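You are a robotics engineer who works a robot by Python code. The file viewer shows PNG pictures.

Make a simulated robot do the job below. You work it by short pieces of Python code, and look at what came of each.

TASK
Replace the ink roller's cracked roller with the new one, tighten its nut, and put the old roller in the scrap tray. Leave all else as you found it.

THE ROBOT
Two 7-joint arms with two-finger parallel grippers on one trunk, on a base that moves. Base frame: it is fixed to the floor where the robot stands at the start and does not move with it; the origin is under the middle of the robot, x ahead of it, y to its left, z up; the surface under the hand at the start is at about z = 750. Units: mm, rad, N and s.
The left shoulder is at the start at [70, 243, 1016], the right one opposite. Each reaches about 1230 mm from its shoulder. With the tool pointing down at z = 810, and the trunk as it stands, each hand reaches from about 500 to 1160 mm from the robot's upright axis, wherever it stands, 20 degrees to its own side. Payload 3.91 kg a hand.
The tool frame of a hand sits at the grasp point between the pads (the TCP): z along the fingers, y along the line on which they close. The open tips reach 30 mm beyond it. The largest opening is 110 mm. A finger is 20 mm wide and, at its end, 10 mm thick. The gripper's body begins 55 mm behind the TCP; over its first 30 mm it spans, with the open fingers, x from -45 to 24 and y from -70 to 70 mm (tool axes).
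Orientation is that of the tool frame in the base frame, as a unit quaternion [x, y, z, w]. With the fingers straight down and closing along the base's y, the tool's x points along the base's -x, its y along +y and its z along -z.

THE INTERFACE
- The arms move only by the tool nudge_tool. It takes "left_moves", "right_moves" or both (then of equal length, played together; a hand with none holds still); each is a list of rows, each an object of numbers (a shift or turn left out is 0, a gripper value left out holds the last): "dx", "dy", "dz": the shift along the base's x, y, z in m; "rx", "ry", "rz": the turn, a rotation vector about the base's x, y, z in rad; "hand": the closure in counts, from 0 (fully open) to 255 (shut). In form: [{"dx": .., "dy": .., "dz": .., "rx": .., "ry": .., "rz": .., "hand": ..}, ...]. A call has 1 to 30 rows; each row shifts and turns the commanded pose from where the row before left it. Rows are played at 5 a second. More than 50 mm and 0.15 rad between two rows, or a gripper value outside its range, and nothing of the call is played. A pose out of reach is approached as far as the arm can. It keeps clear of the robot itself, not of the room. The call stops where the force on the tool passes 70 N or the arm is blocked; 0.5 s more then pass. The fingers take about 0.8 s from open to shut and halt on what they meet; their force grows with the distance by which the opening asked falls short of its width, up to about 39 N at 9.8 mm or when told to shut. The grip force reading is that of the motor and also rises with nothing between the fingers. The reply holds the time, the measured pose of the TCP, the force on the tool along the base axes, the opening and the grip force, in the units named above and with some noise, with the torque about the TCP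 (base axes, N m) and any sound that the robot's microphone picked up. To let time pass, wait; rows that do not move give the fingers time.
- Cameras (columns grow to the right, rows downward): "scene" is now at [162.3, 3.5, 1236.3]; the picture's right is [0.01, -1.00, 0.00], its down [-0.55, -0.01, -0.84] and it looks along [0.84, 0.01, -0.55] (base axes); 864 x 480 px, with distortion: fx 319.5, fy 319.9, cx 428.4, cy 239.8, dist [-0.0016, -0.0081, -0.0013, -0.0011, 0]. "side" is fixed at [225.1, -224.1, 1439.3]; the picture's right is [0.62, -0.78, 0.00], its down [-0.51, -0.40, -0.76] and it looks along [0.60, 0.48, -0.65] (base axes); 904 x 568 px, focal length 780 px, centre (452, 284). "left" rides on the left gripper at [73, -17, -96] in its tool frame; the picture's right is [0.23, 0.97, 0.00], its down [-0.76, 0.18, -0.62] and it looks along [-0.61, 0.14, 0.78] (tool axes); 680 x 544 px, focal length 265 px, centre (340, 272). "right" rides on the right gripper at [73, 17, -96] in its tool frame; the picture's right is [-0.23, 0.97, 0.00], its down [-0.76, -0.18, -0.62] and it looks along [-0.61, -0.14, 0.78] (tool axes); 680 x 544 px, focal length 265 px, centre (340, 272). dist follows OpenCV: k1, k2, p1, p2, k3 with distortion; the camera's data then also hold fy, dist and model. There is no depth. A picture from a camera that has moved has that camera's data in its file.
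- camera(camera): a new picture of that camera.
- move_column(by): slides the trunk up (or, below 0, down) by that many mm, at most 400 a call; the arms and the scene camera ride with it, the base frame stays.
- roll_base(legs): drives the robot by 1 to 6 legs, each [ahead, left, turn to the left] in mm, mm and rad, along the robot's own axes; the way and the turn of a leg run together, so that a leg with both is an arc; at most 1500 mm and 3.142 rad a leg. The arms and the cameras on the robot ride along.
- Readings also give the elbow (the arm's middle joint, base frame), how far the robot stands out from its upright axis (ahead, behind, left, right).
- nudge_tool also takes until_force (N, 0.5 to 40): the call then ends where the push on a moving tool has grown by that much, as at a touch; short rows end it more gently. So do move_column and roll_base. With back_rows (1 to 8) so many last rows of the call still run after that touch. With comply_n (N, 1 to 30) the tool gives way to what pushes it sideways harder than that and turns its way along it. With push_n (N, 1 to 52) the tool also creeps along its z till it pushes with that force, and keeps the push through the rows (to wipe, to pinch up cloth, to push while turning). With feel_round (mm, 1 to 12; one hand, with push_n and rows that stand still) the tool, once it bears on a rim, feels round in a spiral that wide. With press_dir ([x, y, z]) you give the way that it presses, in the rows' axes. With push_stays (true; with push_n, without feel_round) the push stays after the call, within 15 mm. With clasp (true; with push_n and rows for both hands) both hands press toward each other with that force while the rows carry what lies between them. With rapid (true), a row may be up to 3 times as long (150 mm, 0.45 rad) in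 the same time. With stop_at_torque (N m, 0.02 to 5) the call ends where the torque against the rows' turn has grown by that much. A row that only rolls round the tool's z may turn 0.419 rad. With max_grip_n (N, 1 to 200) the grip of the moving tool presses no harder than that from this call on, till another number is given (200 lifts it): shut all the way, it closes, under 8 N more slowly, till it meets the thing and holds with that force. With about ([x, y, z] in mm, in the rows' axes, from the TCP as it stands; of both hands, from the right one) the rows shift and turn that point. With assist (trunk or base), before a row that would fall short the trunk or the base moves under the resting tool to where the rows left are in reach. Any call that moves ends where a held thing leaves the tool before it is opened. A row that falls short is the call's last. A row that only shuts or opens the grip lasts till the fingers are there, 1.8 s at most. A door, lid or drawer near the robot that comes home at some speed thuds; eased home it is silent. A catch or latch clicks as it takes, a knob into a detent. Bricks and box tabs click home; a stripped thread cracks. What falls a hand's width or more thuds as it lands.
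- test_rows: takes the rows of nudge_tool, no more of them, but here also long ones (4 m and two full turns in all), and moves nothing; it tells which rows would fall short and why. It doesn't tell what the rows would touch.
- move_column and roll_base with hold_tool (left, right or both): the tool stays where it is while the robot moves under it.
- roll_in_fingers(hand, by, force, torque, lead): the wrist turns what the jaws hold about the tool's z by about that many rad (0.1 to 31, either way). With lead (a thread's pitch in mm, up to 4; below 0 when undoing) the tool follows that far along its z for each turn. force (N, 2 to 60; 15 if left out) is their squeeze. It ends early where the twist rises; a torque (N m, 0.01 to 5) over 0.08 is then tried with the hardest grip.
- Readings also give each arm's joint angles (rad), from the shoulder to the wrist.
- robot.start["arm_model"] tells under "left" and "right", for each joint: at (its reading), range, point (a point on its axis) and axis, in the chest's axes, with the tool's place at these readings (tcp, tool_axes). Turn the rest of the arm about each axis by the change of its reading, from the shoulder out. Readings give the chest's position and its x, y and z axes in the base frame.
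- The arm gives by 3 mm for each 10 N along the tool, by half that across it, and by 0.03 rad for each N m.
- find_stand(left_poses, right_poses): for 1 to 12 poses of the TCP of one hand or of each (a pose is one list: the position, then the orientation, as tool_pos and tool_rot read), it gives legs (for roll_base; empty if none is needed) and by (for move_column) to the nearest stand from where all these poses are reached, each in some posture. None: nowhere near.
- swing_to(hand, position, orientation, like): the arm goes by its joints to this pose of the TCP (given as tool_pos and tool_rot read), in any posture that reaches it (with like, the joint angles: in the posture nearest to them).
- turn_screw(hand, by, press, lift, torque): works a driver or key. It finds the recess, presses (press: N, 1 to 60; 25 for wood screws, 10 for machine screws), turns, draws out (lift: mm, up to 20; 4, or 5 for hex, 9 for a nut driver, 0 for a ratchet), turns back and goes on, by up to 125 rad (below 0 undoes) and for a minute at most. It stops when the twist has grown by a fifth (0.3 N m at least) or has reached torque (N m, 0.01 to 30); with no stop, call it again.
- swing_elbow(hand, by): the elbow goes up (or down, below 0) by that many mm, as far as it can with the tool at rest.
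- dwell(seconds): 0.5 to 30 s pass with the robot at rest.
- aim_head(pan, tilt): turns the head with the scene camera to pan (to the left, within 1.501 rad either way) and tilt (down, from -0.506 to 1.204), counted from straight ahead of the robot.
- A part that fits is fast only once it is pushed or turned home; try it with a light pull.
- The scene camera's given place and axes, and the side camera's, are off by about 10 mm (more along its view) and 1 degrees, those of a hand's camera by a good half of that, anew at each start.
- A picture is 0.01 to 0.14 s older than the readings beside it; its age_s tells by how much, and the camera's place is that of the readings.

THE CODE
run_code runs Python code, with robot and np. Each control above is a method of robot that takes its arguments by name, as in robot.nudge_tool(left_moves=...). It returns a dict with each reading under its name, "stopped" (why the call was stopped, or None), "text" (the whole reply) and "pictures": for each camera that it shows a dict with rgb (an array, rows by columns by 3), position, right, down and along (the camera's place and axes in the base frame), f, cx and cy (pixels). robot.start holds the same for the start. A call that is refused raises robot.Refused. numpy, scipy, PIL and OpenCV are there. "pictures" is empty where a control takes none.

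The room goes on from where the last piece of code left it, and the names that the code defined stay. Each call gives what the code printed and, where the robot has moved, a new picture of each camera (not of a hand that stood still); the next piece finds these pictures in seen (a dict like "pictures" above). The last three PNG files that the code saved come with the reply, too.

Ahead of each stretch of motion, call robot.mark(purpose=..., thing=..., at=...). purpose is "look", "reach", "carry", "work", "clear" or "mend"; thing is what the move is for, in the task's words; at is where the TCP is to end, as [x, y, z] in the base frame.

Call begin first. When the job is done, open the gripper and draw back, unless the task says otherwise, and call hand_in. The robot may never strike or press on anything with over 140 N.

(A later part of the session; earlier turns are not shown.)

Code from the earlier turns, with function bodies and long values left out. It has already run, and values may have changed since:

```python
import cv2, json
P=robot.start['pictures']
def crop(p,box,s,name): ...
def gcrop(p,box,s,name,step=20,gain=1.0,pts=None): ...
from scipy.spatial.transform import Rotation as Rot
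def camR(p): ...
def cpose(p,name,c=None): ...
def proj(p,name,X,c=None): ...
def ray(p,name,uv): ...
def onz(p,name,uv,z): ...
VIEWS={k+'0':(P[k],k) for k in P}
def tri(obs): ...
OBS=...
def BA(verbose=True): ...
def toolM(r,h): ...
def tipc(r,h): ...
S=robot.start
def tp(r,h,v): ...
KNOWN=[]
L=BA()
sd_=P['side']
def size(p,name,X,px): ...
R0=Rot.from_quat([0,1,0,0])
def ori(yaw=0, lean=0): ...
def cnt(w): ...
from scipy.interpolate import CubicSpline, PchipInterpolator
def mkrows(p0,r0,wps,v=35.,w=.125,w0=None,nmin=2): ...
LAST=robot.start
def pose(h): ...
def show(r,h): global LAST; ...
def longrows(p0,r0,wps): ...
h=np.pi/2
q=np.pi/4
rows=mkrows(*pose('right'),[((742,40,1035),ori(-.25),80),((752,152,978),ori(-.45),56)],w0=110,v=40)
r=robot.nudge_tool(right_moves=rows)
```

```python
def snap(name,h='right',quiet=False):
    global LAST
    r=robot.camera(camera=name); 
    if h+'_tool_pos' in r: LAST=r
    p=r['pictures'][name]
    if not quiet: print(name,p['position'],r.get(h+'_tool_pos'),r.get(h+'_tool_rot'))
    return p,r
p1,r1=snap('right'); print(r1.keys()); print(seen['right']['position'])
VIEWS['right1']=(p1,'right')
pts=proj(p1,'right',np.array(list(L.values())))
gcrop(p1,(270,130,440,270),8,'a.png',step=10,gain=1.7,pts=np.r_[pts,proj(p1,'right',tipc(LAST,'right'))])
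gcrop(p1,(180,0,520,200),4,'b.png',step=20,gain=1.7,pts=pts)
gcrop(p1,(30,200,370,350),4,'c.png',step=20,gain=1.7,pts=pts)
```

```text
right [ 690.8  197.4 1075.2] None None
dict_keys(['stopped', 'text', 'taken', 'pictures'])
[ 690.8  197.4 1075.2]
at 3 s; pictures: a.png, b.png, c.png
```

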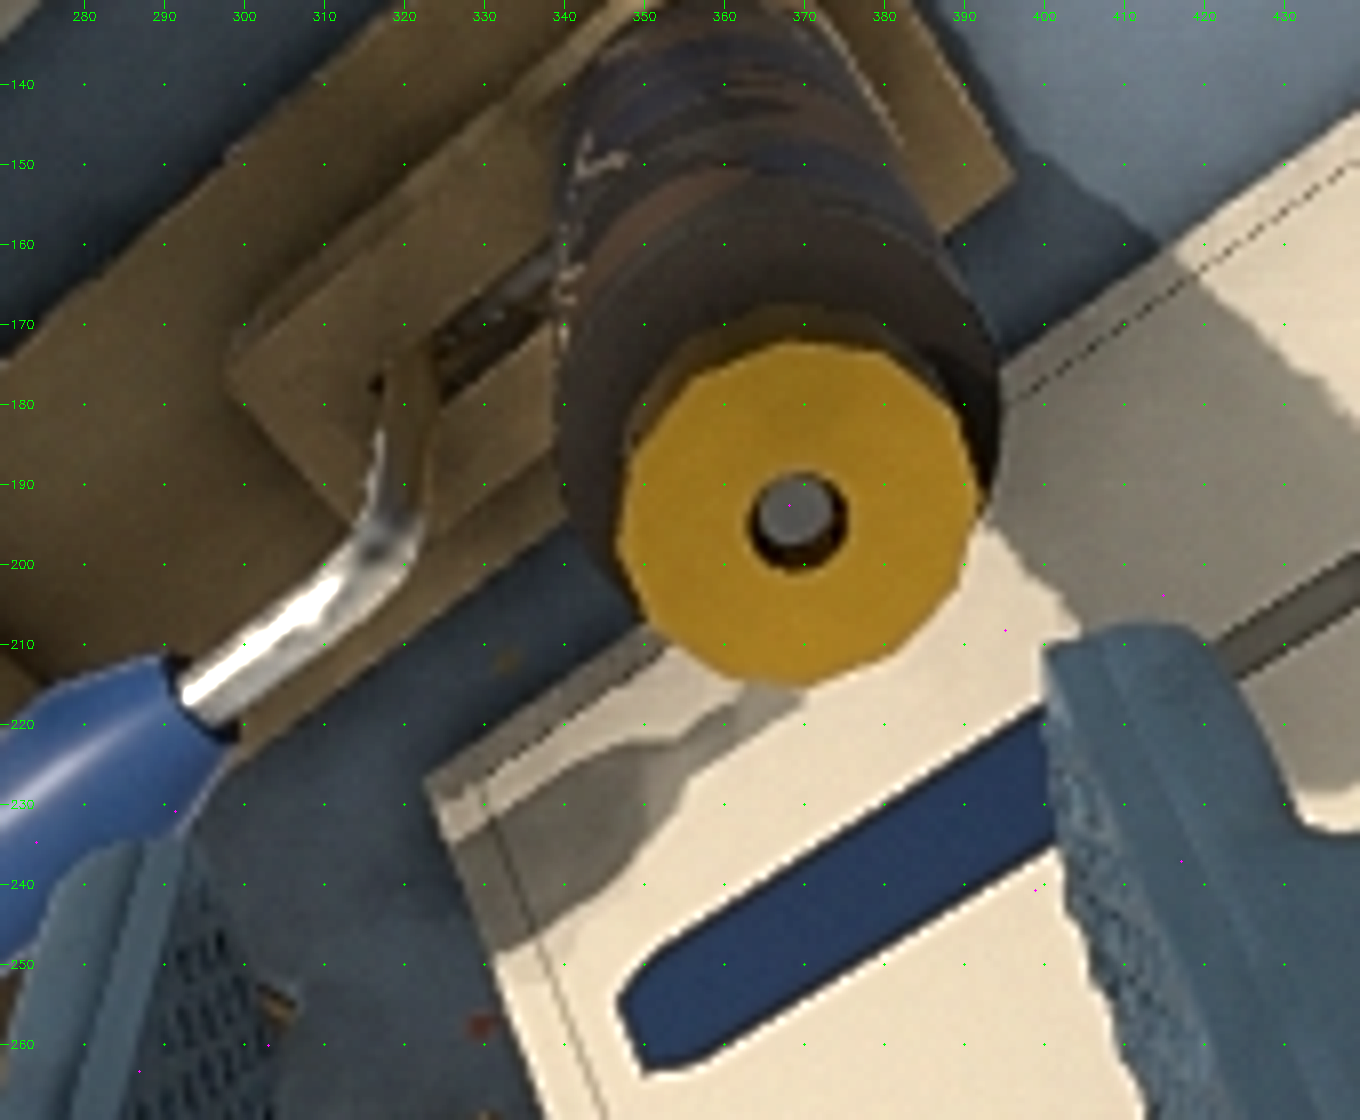

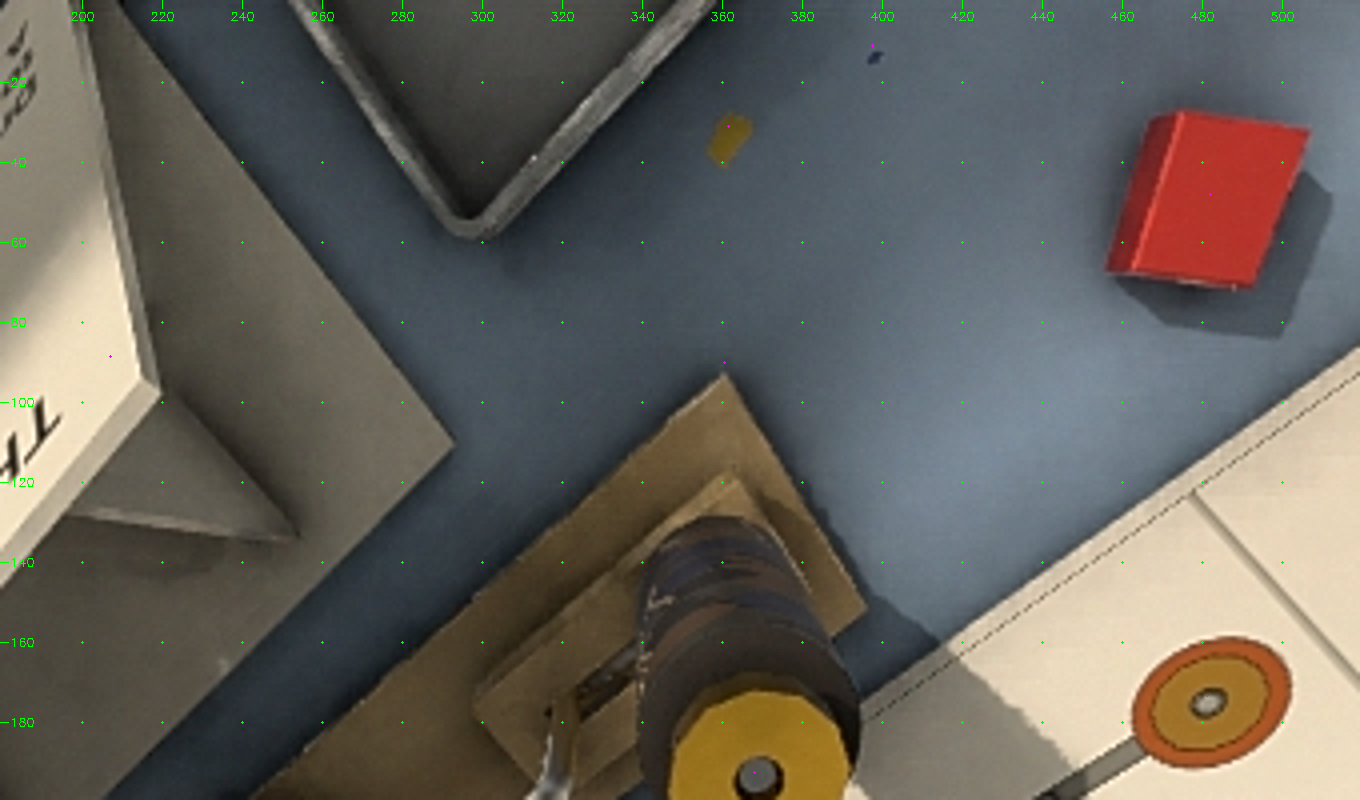

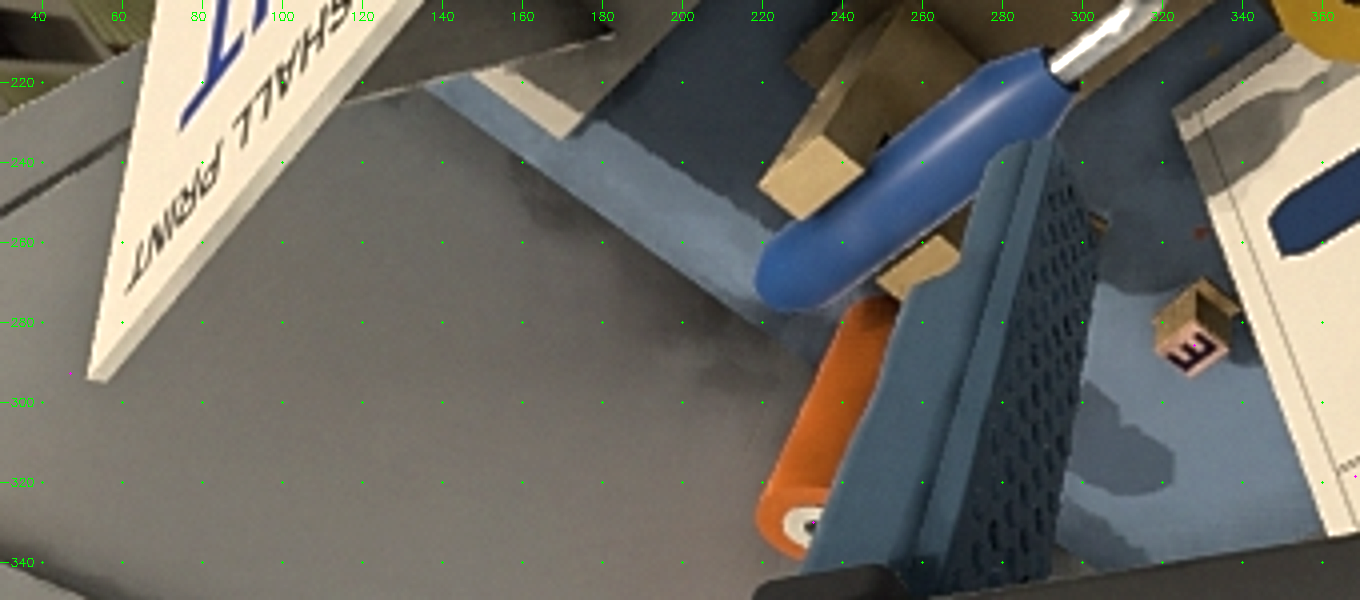

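```python
for n,uv in dict(nut=(369.3,194.5),circ=(481.6,175),ys=(361.7,34),bs=(398,13.7),standFL=(360.7,92.5),pTL=(214.5,93),pTR=(51.3,293.8),E=(327.3,286.8),new=(232.8,331)).items(): OBS[n]['right1']=uv
OBS.pop('red')
for v,uv in [((9.3,-27.95,30),(292.6,233.7)),((9.3,27.95,30),(399.5,211)),((-9.3,27.95,30),(402,241))]: KNOWN.append(('right1',tp(LAST,'right',v),uv,1.))
L=BA()
vs=[(368.3,171.8),(380.3,172.7),(389.3,180.2),(392.2,192),(388.7,203.7),(379.8,212.4),(368.8,216),(357.5,214.5),(349.8,207.5),(346.4,197),(348.6,186),(356.5,176.5)]
V=np.array([onz(p1,'right',u,L['nut'][2]) for u in vs]); c=V.mean(0); print('\n',c,np.linalg.norm(V-c,axis=1).round(1),(np.degrees(np.arctan2(V[:,1]-c[1],V[:,0]-c[0]))%30).round(0))
```

```text
scene [-2.9 -2.1 20.9] [ 0.01  0.35 -0.55]
side [-0.7  2.2 15.4] [ 0.01  0.39 -0.22]
left [ 6.5 -1.  -5. ] [-0.11 -0.04 -0.12]
right [-3.1  0.7 -0.4] [ 0.33 -0.08  0.51]
nut [755.6 166.6 904.3] [0.5 0.4 0.9] {'scene0': [0.2, 0.5], 'side0': [0.9, 0.4], 'left0': [0.4, 0.2], 'right0': [0.6, 0.1], 'right1': [-0.2, 0.1]}
new [815.  -89.6 849.6] [0.8 0.6 1.1] {'scene0': [0.2, -0.1], 'side0': [-0.2, 0.0], 'right0': [-0.1, 0.0], 'right1': [0.1, 0.0]}
pTL [655.9 134.2 901.3] [0.5 0.4 0.8] {'scene0': [-0.1, 0.4], 'side0': [0.3, -0.2], 'right1': [-0.0, -0.1]}
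pTR [ 650.9 -106.1  901.9] [0.7 0.5 0.8] {'scene0': [0.1, -0.3], 'side0': [-0.4, 0.3], 'right0': [0.1, 1.1], 'right1': [-0.4, -0.2]}
pBL [571.5 136.3 752.4] [0.9 0.7 1.2] {'scene0': [-0.2, -0.7], 'side0': [0.1, 0.2], 'left0': [0.1, -0.2]}
R [984.   17.8 774.3] [4.2 1.5 4. ] {'scene0': [-0.1, 0.0], 'side0': [0.2, -0.0], 'right0': [0.1, -0.2]}
E [885.3  11.3 773.5] [1.2 0.7 1.6] {'side0': [0.0, 0.1], 'right0': [0.0, -0.2], 'right1': [0.1, 0.3]}
circ [847.3 249.7 808.9] [0.8 0.6 1.4] {'scene0': [0.2, -0.1], 'right0': [-0.0, 0.2], 'left0': [-0.1, 0.0], 'right1': [0.0, -0.3]}
A [612.1 365.9 771.3] [1.  0.8 1.6] {'side0': [-0.0, 0.0], 'left0': [-0.0, 0.0]}
b [701.4 358.9 774.1] [1.2 0.8 1.6] {'side0': [0.1, 0.1], 'left0': [-0.0, 0.0], 'scene0': [-0.2, -0.0]}
ys [686.3 225.2 748.1] [0.7 0.6 1.2] {'side0': [0.1, -0.2], 'left0': [-0.3, -0.3], 'right0': [-0.2, 0.1], 'right1': [0.2, -0.2]}
bs [695.9 258.1 748.1] [0.7 0.7 1.4] {'side0': [0.2, 0.1], 'right0': [0.1, 0.1], 'right1': [-0.0, -0.1]}
iTL [ 974.5  484.7 1011.7] [6.5 5.6 3.6] {'scene0': [0.4, 0.3], 'side0': [-0.2, -0.2]}
iTR [ 960.    63.  1014.4] [4.6 1.7 2.7] {'scene0': [-0.2, -0.2], 'side0': [0.0, 0.1]}
dres [ 576.  -136.2  947.3] [1.8 0.7 2.2] {'scene0': [0.2, 0.3], 'side0': [-0.0, -0.2]}
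standFL [721.  197.7 756.2] [0.7 0.6 1.4] {'scene0': [-0.5, -0.1], 'left0': [-0.3, 0.8], 'right0': [-0.6, -0.3], 'right1': [0.2, -0.2]}
right0 [1.6 1.1];right0 [1.2 0.1];right0 [0.2 0.9];right0 [-0.1  0.7];left0 [-0.  -0.5];left0 [ 0.2 -0.8];left0 [0.2 0.3];left0 [-0.1  0.5];side0 [ 0.8 -0.2];side0 [-0.2  1.1];side0 [-1.8 -1.3];side0 [-1.3 -0.4];side0 [-1.6 -0.2];scene0 [ 0.2 -0.3];scene0 [-0.7  0. ];scene0 [0.5 0.4];scene0 [-0.2 -0.6];scene0 [-0.5 -0.3];right1 [ 0.3 -0.6];right1 [-3.8 -0.7];right1 [-2.7 -0.6];
 [755.65351631 166.38911001 904.33749218] [15.2 15.9 16.  15.6 15.5 15.4 15.6 16.  15.5 15.1 15.  15. ] [26. 27. 28. 28. 26. 25. 25. 25. 27. 26. 27. 26.]
at 3 s; pictures: none, as the robot has not moved
```

```python
rows=mkrows(*pose('right'),[((755,164,958),ori(-.75),46),((755.6,166.5,939),ori(-.85),42)],w0=56,v=20)
r=robot.nudge_tool(right_moves=rows); show(r,'right')
p2,_=snap('right'); s2,_=snap('side')
pts=proj(p2,'right',np.array(list(L.values())))
gcrop(p2,(270,160,440,300),8,'a.png',step=10,gain=1.7,pts=np.r_[pts,proj(p2,'right',tipc(LAST,'right'))])
gcrop(s2,(420,200,520,320),8,'b.png',step=10,gain=1.7,pts=proj(s2,'side',tipc(LAST,'right')))
```

```text
t 4.9 stopped None {'tool_pos': [754.8, 165.5, 937.6], 'tool_rot': [0.414, 0.91, 0.001, 0.004], 'ft_force': [0.0, -0.4, -0.5], 'wrist_torque': [0.0, -0.01, 0.0], 'gripper_width': 43.3, 'grip_force': 0.0, 'joint angles': [1.735, 0.206, -1.555, 1.552, -1.426, 1.618, -0.939], 'elbow': [601.3, -320.6, 1102.7]} toolz [ 0.0081 -0.0015 -1.    ] {}
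right [ 718.8  231.1 1032.9] None None
side [ 225.1 -224.1 1439.3] None None
at 5 s; pictures: scene, right, side, a.png, b.png
```

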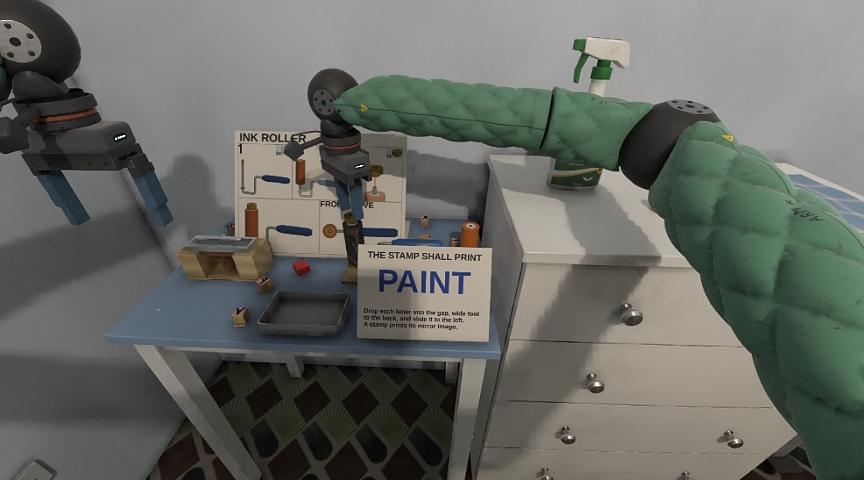

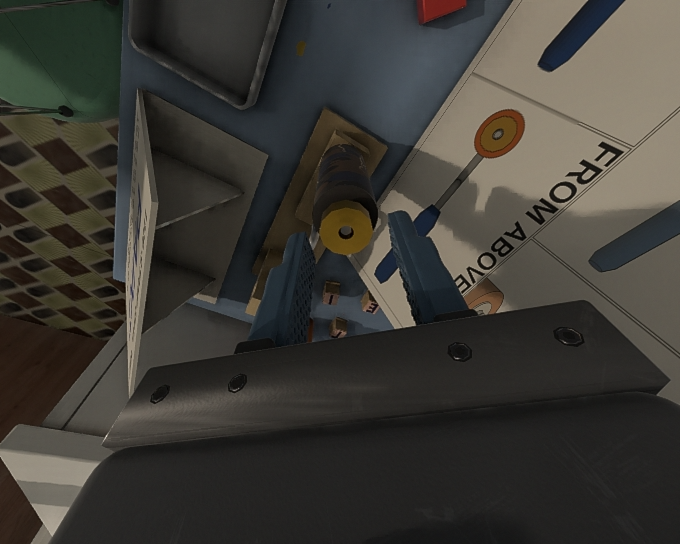

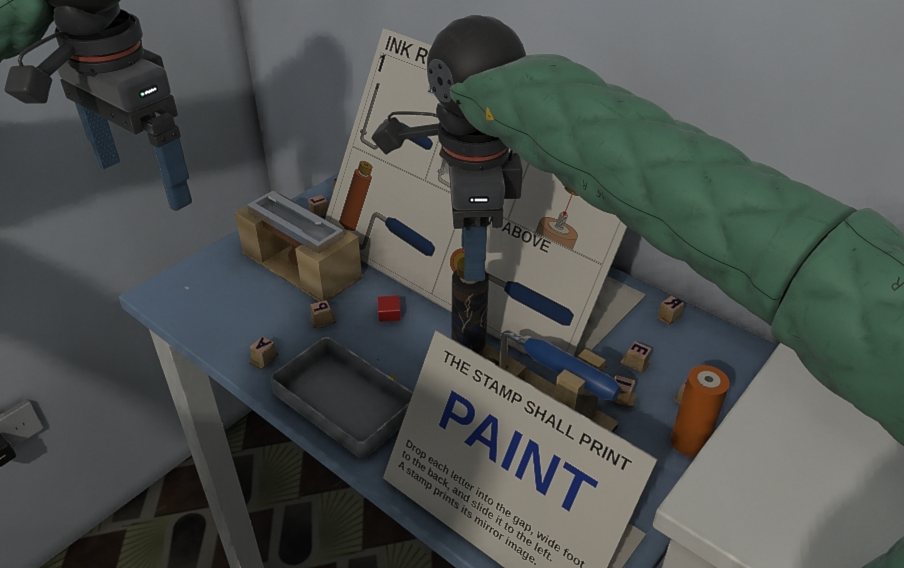

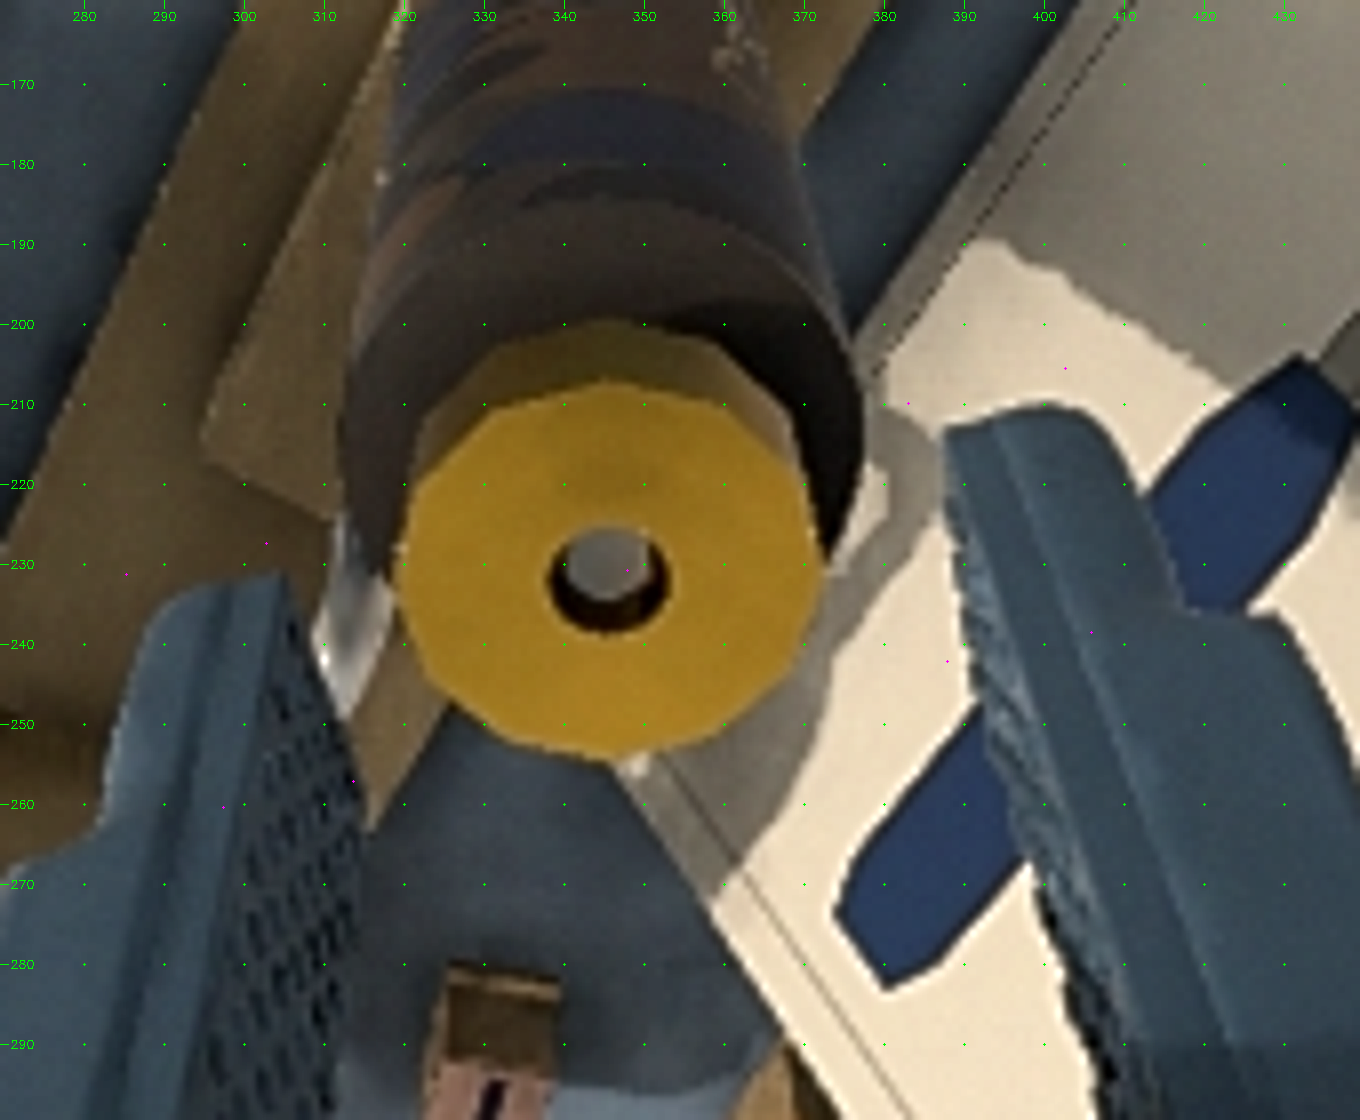

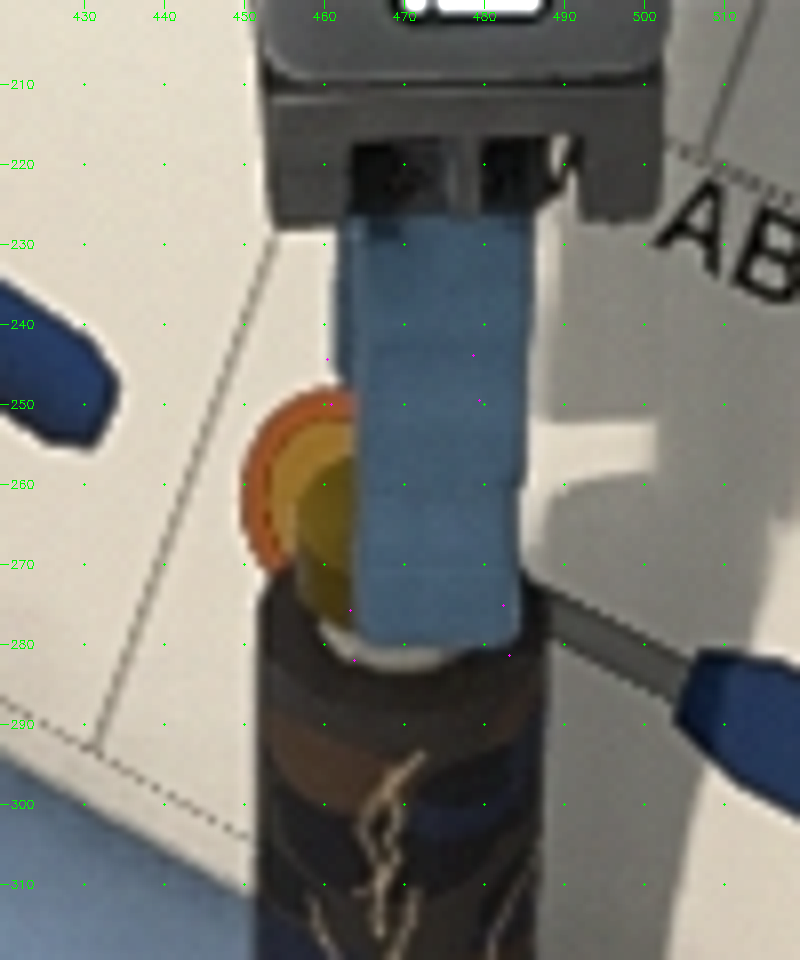

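```python
def camintool(p,pos,q):
    R=Rot.from_quat(q).as_matrix(); return R.T@(np.array(p['position'])-pos), (R.T@camR(p)).T.round(4)
print(camintool(P['right'],S['right_tool_pos'],S['right_tool_rot']))
print(camintool(p1,[750.0, 150.6, 979.6],[0.222, 0.975, -0.001, -0.001]))
print(camintool(p2,LAST['right_tool_pos'],LAST['right_tool_rot']))
print(camintool(P['left'],S['left_tool_pos'],S['left_tool_rot']))
print({k:v['position'] for k,v in r['pictures'].items()}, repr(p2['position']),repr(p2['right']))
print(_['text'])
```

```text
(array([ 74.5       ,  14.81037019, -94.82981037]), array([[-0.2279,  0.9737, -0.0012],
       [-0.7614, -0.1789, -0.623 ],
       [-0.6069, -0.1411,  0.7822]]))
(array([ 73.76973991,  16.32778397, -95.52836722]), array([[-0.2298,  0.9733, -0.0014],
       [-0.7606, -0.1804, -0.6237],
       [-0.6073, -0.1422,  0.7816]]))
(array([ 72.49004385,  16.45286655, -95.68671133]), array([[-0.2262,  0.9741,  0.002 ],
       [-0.7622, -0.1758, -0.6229],
       [-0.6065, -0.1424,  0.7822]]))
(array([ 71.38103048, -16.2       , -95.11523794]), array([[ 0.2262,  0.9741,  0.0019],
       [-0.7595,  0.1776, -0.6257],
       [-0.6099,  0.1401,  0.78  ]]))
{} array([ 718.8,  231.1, 1032.9]) array([0.883 , 0.4695, 0.0045])
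taken
at 5 s; pictures: none, as the robot has not moved
```

```python
def orth(M): u,_,v=np.linalg.svd(M); return u@v
CT={'right':(np.array([73,16.7,-95.7]),orth(np.array([[-.228,.9737,0],[-.7608,-.178,-.624],[-.6077,-.142,.7814]]).T)),
    'left':(np.array([73,-16.7,-95.7]),orth(np.array([[.228,.9737,0],[-.7608,.178,-.624],[-.6077,.142,.7814]]).T))}
def tool_from(p,h):
    R=orth(camR(p))@CT[h][1].T; return np.array(p['position'])-R@CT[h][0],R
def tq(p,h,v):
    t,R=tool_from(p,h); return t+np.array(v,float)@R.T
VIEWS['right2']=(p2,'right')
KNOWN=[]
for v,uv in [((9.3,-56,30),(248,243.5)),((-9.3,-56,30),(262,270)),((9.3,56,30),(453,199)),((-9.3,56,30),(452.5,231))]: KNOWN.append(('right0',tq(P['right'],'right',v),uv,1.))
for v,uv in [((9.3,-56,30),(226,198.5)),((-9.3,-56,30),(227,230)),((9.3,56,30),(426,240)),((-9.3,56,30),(413.3,265))]: KNOWN.append(('left0',tq(P['left'],'left',v),uv,1.))
for v,uv in [((9.3,56,30),(678.3,271.7)),((-9.3,56,30),(689.5,259)),((9.3,-56,30),(820,333))]: KNOWN.append(('side0',tq(P['right'],'right',v),uv,1.))
for v,uv in [((9.3,56,30),(103.5,168.5)),((-9.3,56,30),(119.7,161))]: KNOWN.append(('side0',tq(P['left'],'left',v),uv,1.2))
for v,uv in [((9.3,56,30),(77,225.6)),((-9.3,56,30),(89.6,218.6)),((9.3,-56,30),(154.6,226.3))]: KNOWN.append(('scene0',tq(P['left'],'left',v),uv,1.))
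for v,uv in [((9.3,56,30),(469.3,161.6)),((9.3,-56,30),(532.6,162.2))]: KNOWN.append(('scene0',tq(P['right'],'right',v),uv,1.))
for v,uv in [((9.3,-28.95,30),(292.6,233.7)),((9.3,28.95,30),(399.5,211)),((-9.3,28.95,30),(402,241))]: KNOWN.append(('right1',tq(p1,'right',v),uv,1.))
for v,uv in [((9.3,-22.6,30),(304.5,231)),((-9.3,-22.6,30),(315,260)),((9.3,22.6,30),(387.3,213.2)),((-9.3,22.6,30),(391.5,244))]: KNOWN.append(('right2',tq(p2,'right',v),uv,1.))
def blob(p,uv,rad,f):
    a=p['rgb'].astype(float); x0,y0=int(uv[0])-rad,int(uv[1])-rad
    m=f(a[y0:y0+2*rad+1,x0:x0+2*rad+1]); ys,xs=np.nonzero(m); return (xs.mean()+x0,ys.mean()+y0)
OBS['nut']['right2']=(345.5,231.8)
OBS['circ']['right2']=blob(p2,(498,133),8,lambda a:a[...,2]>.6*a[...,0])
OBS['ys']['right2']=blob(p2,(301,49),12,lambda a:a[...,2]<.85*a[...,0])
print(OBS['circ'],OBS['ys'])
L=BA()
print()
t,R=tool_from(p2,'right'); print(t,R[:,2],'nut in tool',R.T@(L['nut']-t), R.T@(onz(p2,'right',OBS['nut']['right2'],L['nut'][2])-t))
def circ(c,r,n=36): a=np.linspace(0,2*np.pi,n,endpoint=False); return np.array(c)+np.c_[r*np.cos(a),r*np.sin(a),0*a]
N=L['nut']
M=np.r_[circ(N,15.4),circ(N-[0,0,11],15.4),circ(N-[0,0,16],20),circ(N-[0,0,116],20)]
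gcrop(P['side'],(430,240,510,360),10,'a.png',step=10,gain=2,pts=proj(P['side'],'side',M))
gcrop(P['right'],(550,60,680,150),10,'b.png',step=10,gain=2,pts=proj(P['right'],'right',M))
gcrop(p2,(290,120,410,270),8,'c.png',step=10,gain=2,pts=proj(p2,'right',M))
```

```text
{'scene0': (328.8, 230.6), 'right0': (642.3, 163.8), 'left0': (190.6, 300.3), 'right1': (481.6, 175), 'right2': (np.float64(497.5272727272727), np.float64(133.87272727272727))} {'side0': (392.5, 376.5), 'left0': (179, 193), 'right0': (633.8, 7.5), 'right1': (361.7, 34), 'right2': (np.float64(300.3529411764706), np.float64(47.60504201680672))}
scene [-2.3 -2.4 20.3] [-0.16  0.35 -0.36]
side [-0.5  2.1 13.7] [-0.08  0.35  0.05]
left [ 6.3  1.8 -5.9] [ 0.32 -0.08  0.21]
right [-4.7  0.2 -1.7] [ 0.5  -0.05  0.49]
nut [753.2 166.  904.4] [0.4 0.4 0.7] {'scene0': [-0.1, 0.5], 'side0': [0.3, 0.4], 'left0': [0.2, -0.2], 'right0': [0.5, -0.2], 'right1': [-0.9, 0.1], 'right2': [1.0, 0.2]}
new [813.  -90.6 848.5] [0.8 0.6 1. ] {'scene0': [0.3, -0.2], 'side0': [-0.0, -0.2], 'right0': [-0.1, -0.2], 'right1': [0.1, -0.2]}
pTL [653.5 133.7 901.6] [0.4 0.4 0.7] {'scene0': [-0.3, 0.5], 'side0': [-0.2, -0.1], 'right1': [-0.1, 0.2]}
pTR [ 648.5 -107.   901.6] [0.6 0.5 0.7] {'scene0': [0.4, -0.4], 'side0': [-0.1, 0.3], 'right0': [0.3, 0.8], 'right1': [-0.4, -0.4]}
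pBL [568.8 136.  753.2] [0.8 0.7 1.1] {'scene0': [-0.3, -0.5], 'side0': [0.1, 0.2], 'left0': [0.0, -0.1]}
R [982.7  17.1 772.2] [4.4 1.5 4.1] {'scene0': [-0.2, 0.1], 'side0': [0.1, -0.2], 'right0': [-0.2, -0.3]}
E [883.5  10.6 771.9] [1.1 0.7 1.5] {'side0': [0.0, -0.1], 'right0': [-0.1, -0.3], 'right1': [0.1, 0.1]}
circ [844.5 249.  809.1] [0.6 0.4 1.2] {'scene0': [-0.1, -0.0], 'right0': [0.0, 0.0], 'left0': [-0.1, 0.1], 'right1': [-1.0, -0.0], 'right2': [0.4, -0.1]}
A [610.5 365.9 772. ] [0.9 0.8 1.5] {'side0': [0.1, -0.1], 'left0': [0.0, -0.1]}
b [699.7 358.4 774.6] [1.1 0.8 1.5] {'side0': [0.2, 0.0], 'left0': [-0.1, -0.0], 'scene0': [-0.4, 0.0]}
ys [683.6 224.8 748.6] [0.6 0.5 1.1] {'side0': [-0.2, -0.1], 'left0': [-0.4, -0.5], 'right0': [0.0, 0.1], 'right1': [-0.3, 0.3], 'right2': [0.3, -0.4]}
bs [693.3 258.2 748.1] [0.6 0.7 1.4] {'side0': [-0.3, 0.3], 'right0': [0.3, 0.2], 'right1': [-0.1, 0.2]}
iTL [ 973.9  482.9 1011.6] [6.2 5.3 3.4] {'scene0': [0.3, 0.2], 'side0': [-0.1, -0.2]}
iTR [ 959.1   61.5 1012.9] [4.7 1.7 2.7] {'scene0': [-0.2, -0.2], 'side0': [0.1, 0.1]}
dres [ 574.1 -136.7  946.5] [1.9 0.6 2.3] {'scene0': [0.3, 0.4], 'side0': [-0.0, -0.2]}
standFL [718.4 197.5 756.5] [0.6 0.6 1.2] {'scene0': [-0.8, 0.0], 'left0': [-0.1, 0.8], 'right0': [-0.3, -0.3], 'right1': [-0.1, -0.0]}
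right0 [0.  0.5];right0 [-0.4 -0.6];right0 [0.1 0.1];right0 [-0.1 -0.3];left0 [-0.1  0.4];left0 [ 0.1 -0.3];left0 [0.1 0.2];left0 [0.2 0.2];side0 [ 0.2 -0.2];side0 [-0.7  1. ];side0 [ 0.4 -0.5];side0 [ 0.6 -0.4];side0 [ 0.2 -0.3];scene0 [ 0.8 -0.2];scene0 [-0.2  0.1];scene0 [2.  0.2];scene0 [-0.4 -0.7];scene0 [ 0.5 -0.5];right1 [0.9 0.4];right1 [-0.2 -0.1];right1 [ 0.6 -0.2];right2 [-0.   0.7];right2 [-0.6 -1.3];right2 [-0.2  0.4];right2 [-0.2 -0.9];
[754.82958672 165.04081284 937.48284917] [ 0.00570377 -0.00119537 -0.99998302] nut in tool [ 1.96473886 -0.66169907 33.02392793] [ 2.19707466 -1.17074325 33.02106141]
at 5 s; pictures: a.png, b.png, c.png
```

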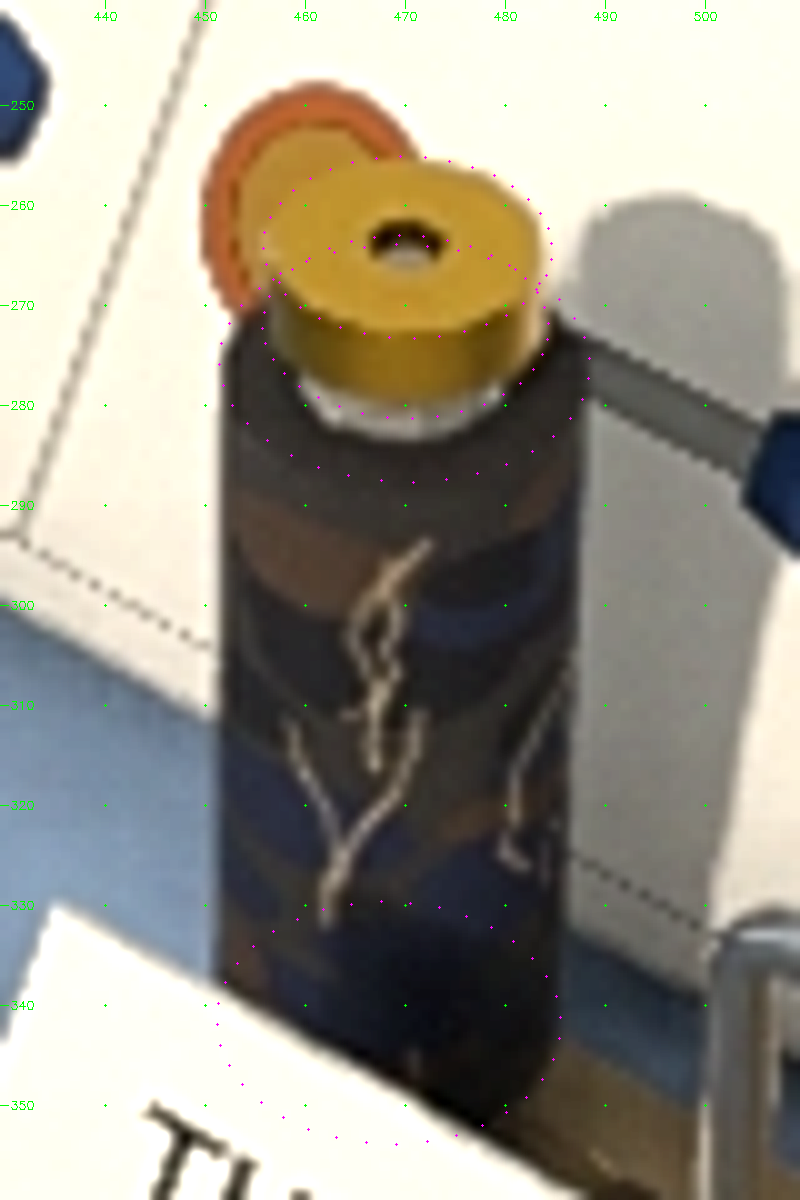

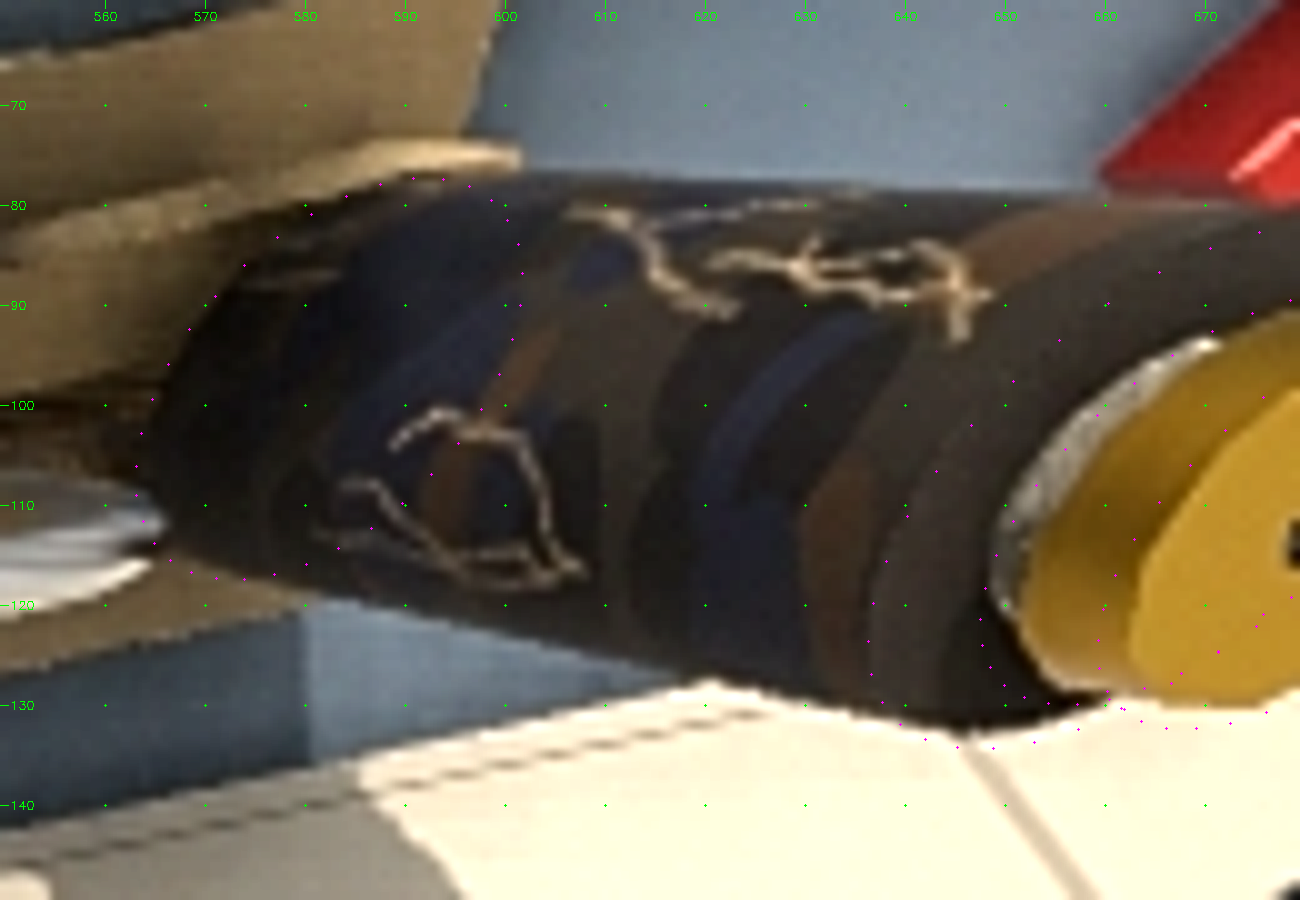

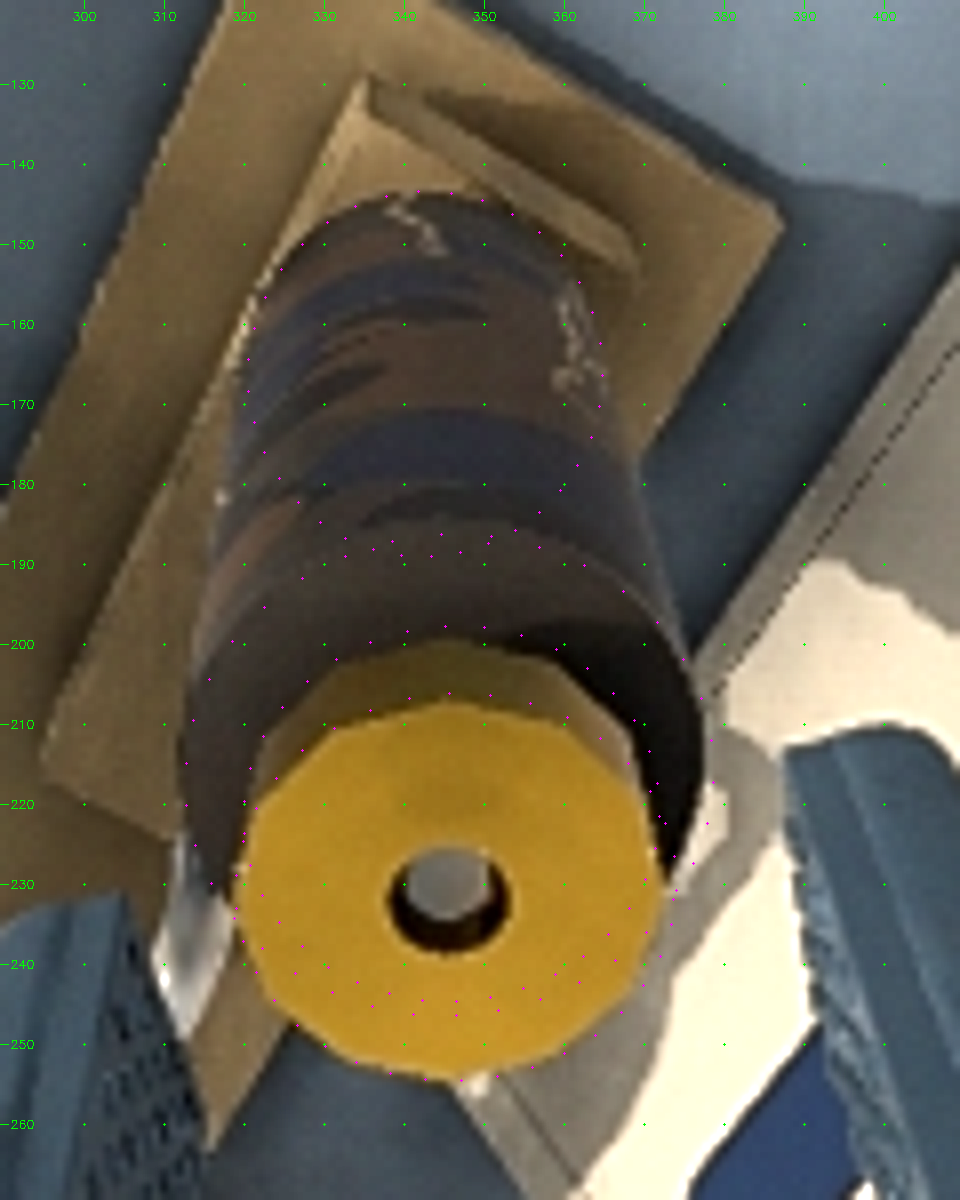

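```python
def row(d=(0,0,0),rv=(0,0,0),w=None):
    o=dict(zip(['dx','dy','dz','rx','ry','rz'],map(float,np.r_[np.array(d)/1000,rv])))
    if w is not None:o['hand']=cnt(w)
    return o
r=robot.nudge_tool(right_moves=[row((-1.5,.6,-5),(0,.004,0)),row((-.5,.2,-6.5)),row((0,0,-3.7))]); show(r,'right')
p3,_=snap('right')
t,R=tool_from(p3,'right'); print(t,R[:,2])
def nutfit(p,name,guess,rad=40,z=904.4):
    a=p['rgb'].astype(float); x0,y0=int(guess[0])-rad,int(guess[1])-rad
    b=a[y0:y0+2*rad+1,x0:x0+2*rad+1]
    yel=((b[...,2]<.5*b[...,0])&(b[...,0]>50)).astype(np.uint8)
    n,lab,st,ce=cv2.connectedComponentsWithStats(1-yel,connectivity=4)
    c=[(np.hypot(*(ce[i]-rad)),i) for i in range(1,n) if 60<st[i,4]<500]
    i=min(c)[1]; return ce[i]+[x0,y0],st[i,4]
uv,ar=nutfit(p3,'right',proj(p3,'right',N)[0]); X=onz(p3,'right',uv,904.4); print(uv,ar,X,R.T@(X-t), nutfit(p2,'right',(345,232)))
gcrop(p3,(290,180,410,300),8,'c.png',step=10,gain=1.7,pts=proj(p3,'right',np.r_[tq(p3,'right',circ((0,0,t[2]-904.4),15.3)),[tq(p3,'right',(0,0,t[2]-904.4))]]))
```

```text
t 5.8 stopped None {'tool_pos': [753.7, 166.3, 923.4], 'tool_rot': [0.413, 0.911, -0.002, -0.001], 'ft_force': [0.4, 0.0, 0.1], 'wrist_torque': [-0.01, 0.0, -0.02], 'gripper_width': 43.3, 'grip_force': 0.1, 'joint angles': [1.719, 0.206, -1.562, 1.555, -1.431, 1.609, -0.935], 'elbow': [600.4, -314.9, 1095.5]} toolz [-0.0035 -0.0028 -1.    ] {}
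right [ 718.   233.  1017.4] None None
[752.96700574 166.81238511 921.67702395] [-0.005646   -0.00266384 -0.99998051]
[348.61538462 249.96449704] 169 [752.47758623 166.69590258 904.4       ] [ 0.20504554 -0.34128915 17.27976083] (array([345.66666667, 232.05128205]), np.int32(156))
at 6 s; pictures: scene, right, side, c.png
```

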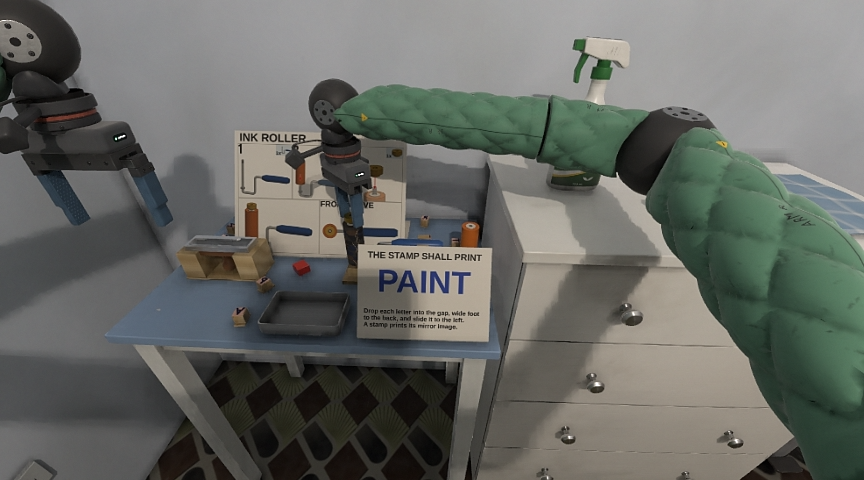

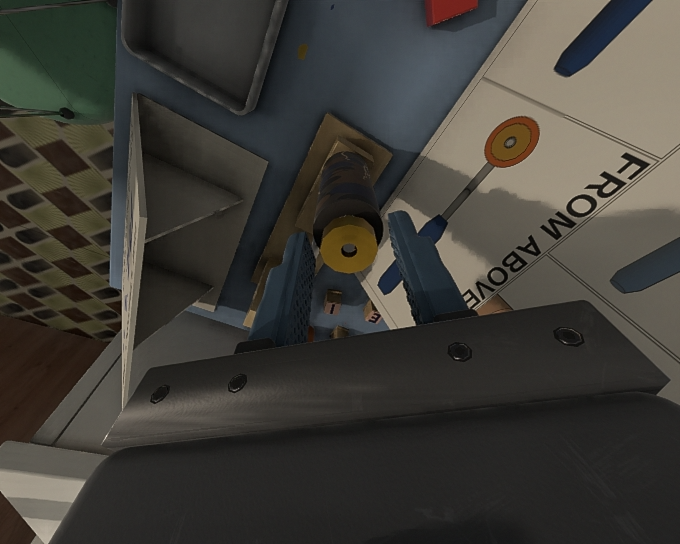

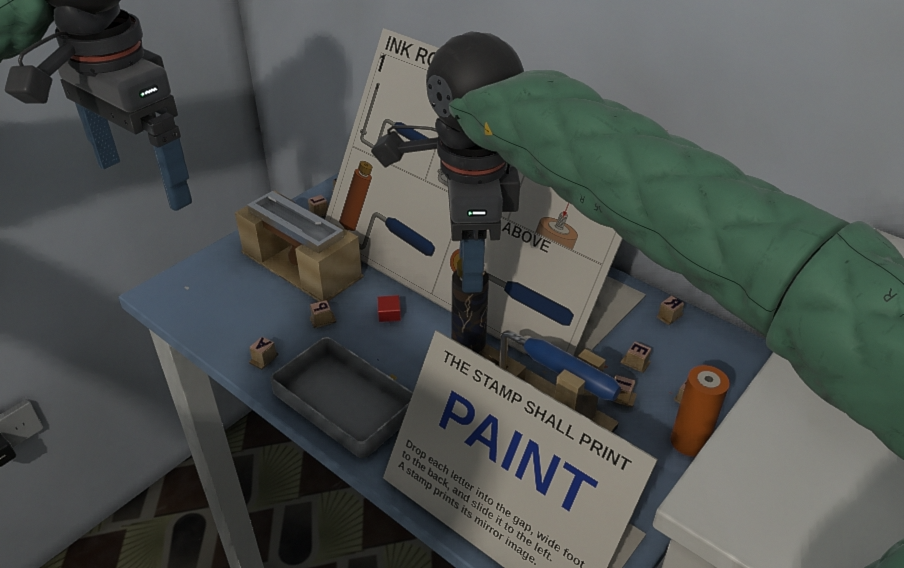

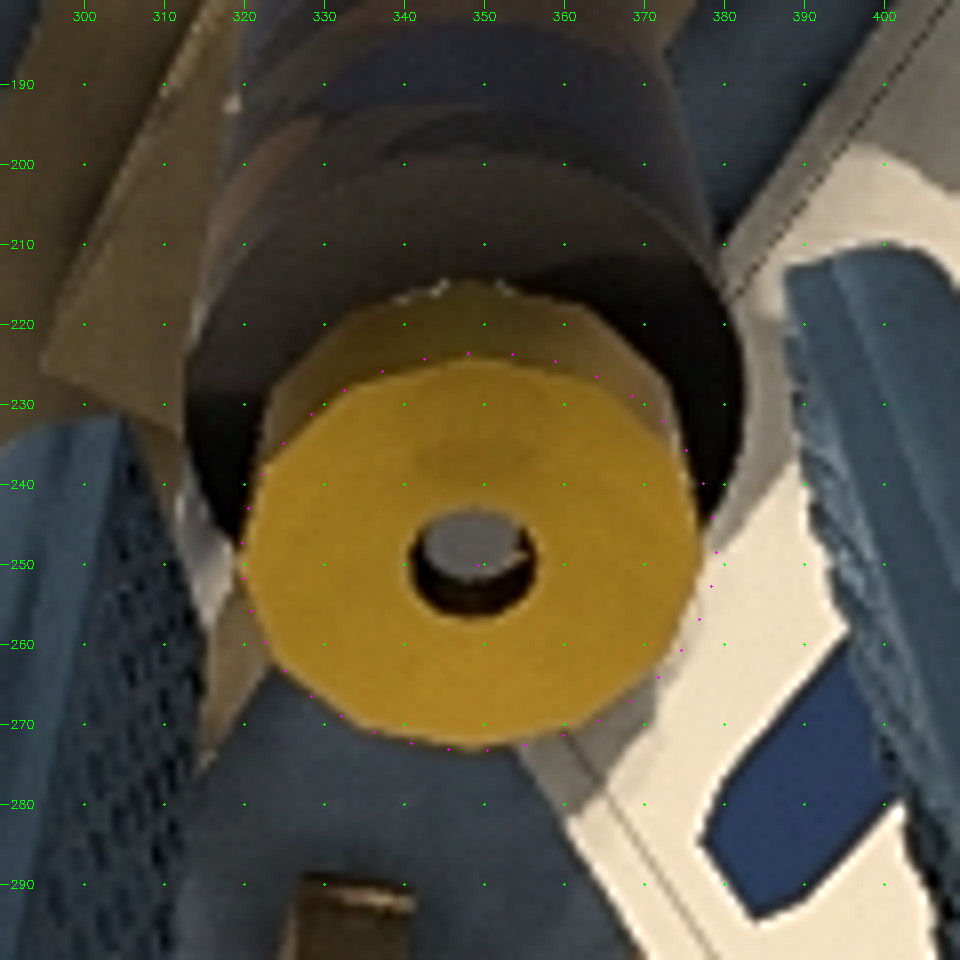

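```python
robot.mark(purpose='work',thing="ink roller's nut (unscrew)",at=[753,166.5,932])
r=robot.roll_in_fingers(hand='right',by=-6.28,force=25,lead=-1.0); show(r,'right'); print(r['text'])
def nutcheck(tag='c.png',zt=None):
    p,_=snap('right'); t,R=tool_from(p,'right')
    uv,ar=nutfit(p,'right',(348,250)); print('tool',t.round(2),R[:,2].round(4),'yaw',np.arctan2(-R[0,1],R[1,1]).round(3),'hole',uv.round(2),ar)
    gcrop(p,(290,180,410,300),8,tag,step=10,gain=1.7,pts=proj(p,'right',np.r_[tq(p,'right',circ((0,0,17.3),15.)),[tq(p,'right',(0,0,17.3))]]))
    return p
p4=nutcheck()
s,_=snap('side'); gcrop(s,(420,220,640,420),5,'a.png',step=20,gain=2,pts=proj(s,'side',M))
```

```text
t 31.0 stopped None {'tool_pos': [753.4, 166.8, 925.0], 'tool_rot': [0.42, 0.908, 0.001, -0.004], 'ft_force': [-0.2, 0.9, 0.0], 'mean force': [-0.05, 0.34, -1.28], 'wrist_torque': [-0.01, 0.0, -0.01], 'gripper_width': 45.1, 'grip_force': 0.1, 'joint angles': [1.662, 0.204, -1.484, 1.553, -1.484, 1.669, -0.916], 'elbow': [604.8, -315.6, 1064.1]} toolz [-0.0064  0.0052 -1.    ] {}
t: 31.0
left_tool_pos: [559.0, 433.4, 1026.7]
left_tool_rot: [0.0, 1.0, -0.001, -0.002]
left_ft_force: [-0.1, 0.4, 0.6]
left_mean force: [0.08, 0.02, -0.03]
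left_wrist_torque: [0.02, -0.03, 0.0]
left_gripper_width: 109.9
left_grip_force: 0.1
left_joint angles: [1.347, 1.299, -0.855, 2.166, 1.808, -2.014, 0.897]
left_elbow: [241.9, 756.2, 1001.8]
right_tool_pos: [753.4, 166.8, 925.0]
right_tool_rot: [0.42, 0.908, 0.001, -0.004]
right_ft_force: [-0.2, 0.9, 0.0]
right_mean force: [-0.05, 0.34, -1.28]
right_wrist_torque: [-0.01, 0.0, -0.01]
right_gripper_width: 45.1
right_grip_force: 0.1
right_joint angles: [1.662, 0.204, -1.484, 1.553, -1.484, 1.669, -0.916]
right_elbow: [604.8, -315.6, 1064.1]
trunk travel left (down, up): [-460.0, 480.0]
robot x, y, heading: [-2.9, 1.8, -0.001]
stands out: [813.0, 270.0, 853.0, 387.0]
chest position: [8.8, 3.9, 1015.1]
chest axes: [[1.0, -0.0001, -0.0089], [0.0, 1.0, -0.0042], [0.0089, 0.0042, 1.0]]
head pan, tilt: [0.009, 0.574]
fingers rolled: -6.283
strokes: 4
right [ 719.4  232.2 1022.1] None None
tool [753.25 166.41 925.71] [-0.0077  0.0065 -0.9999] yaw -0.866 hole [350.78 250.88] 165
side [ 225.1 -224.1 1439.3] None None
at 31 s; pictures: scene, side, c.png, a.png
```

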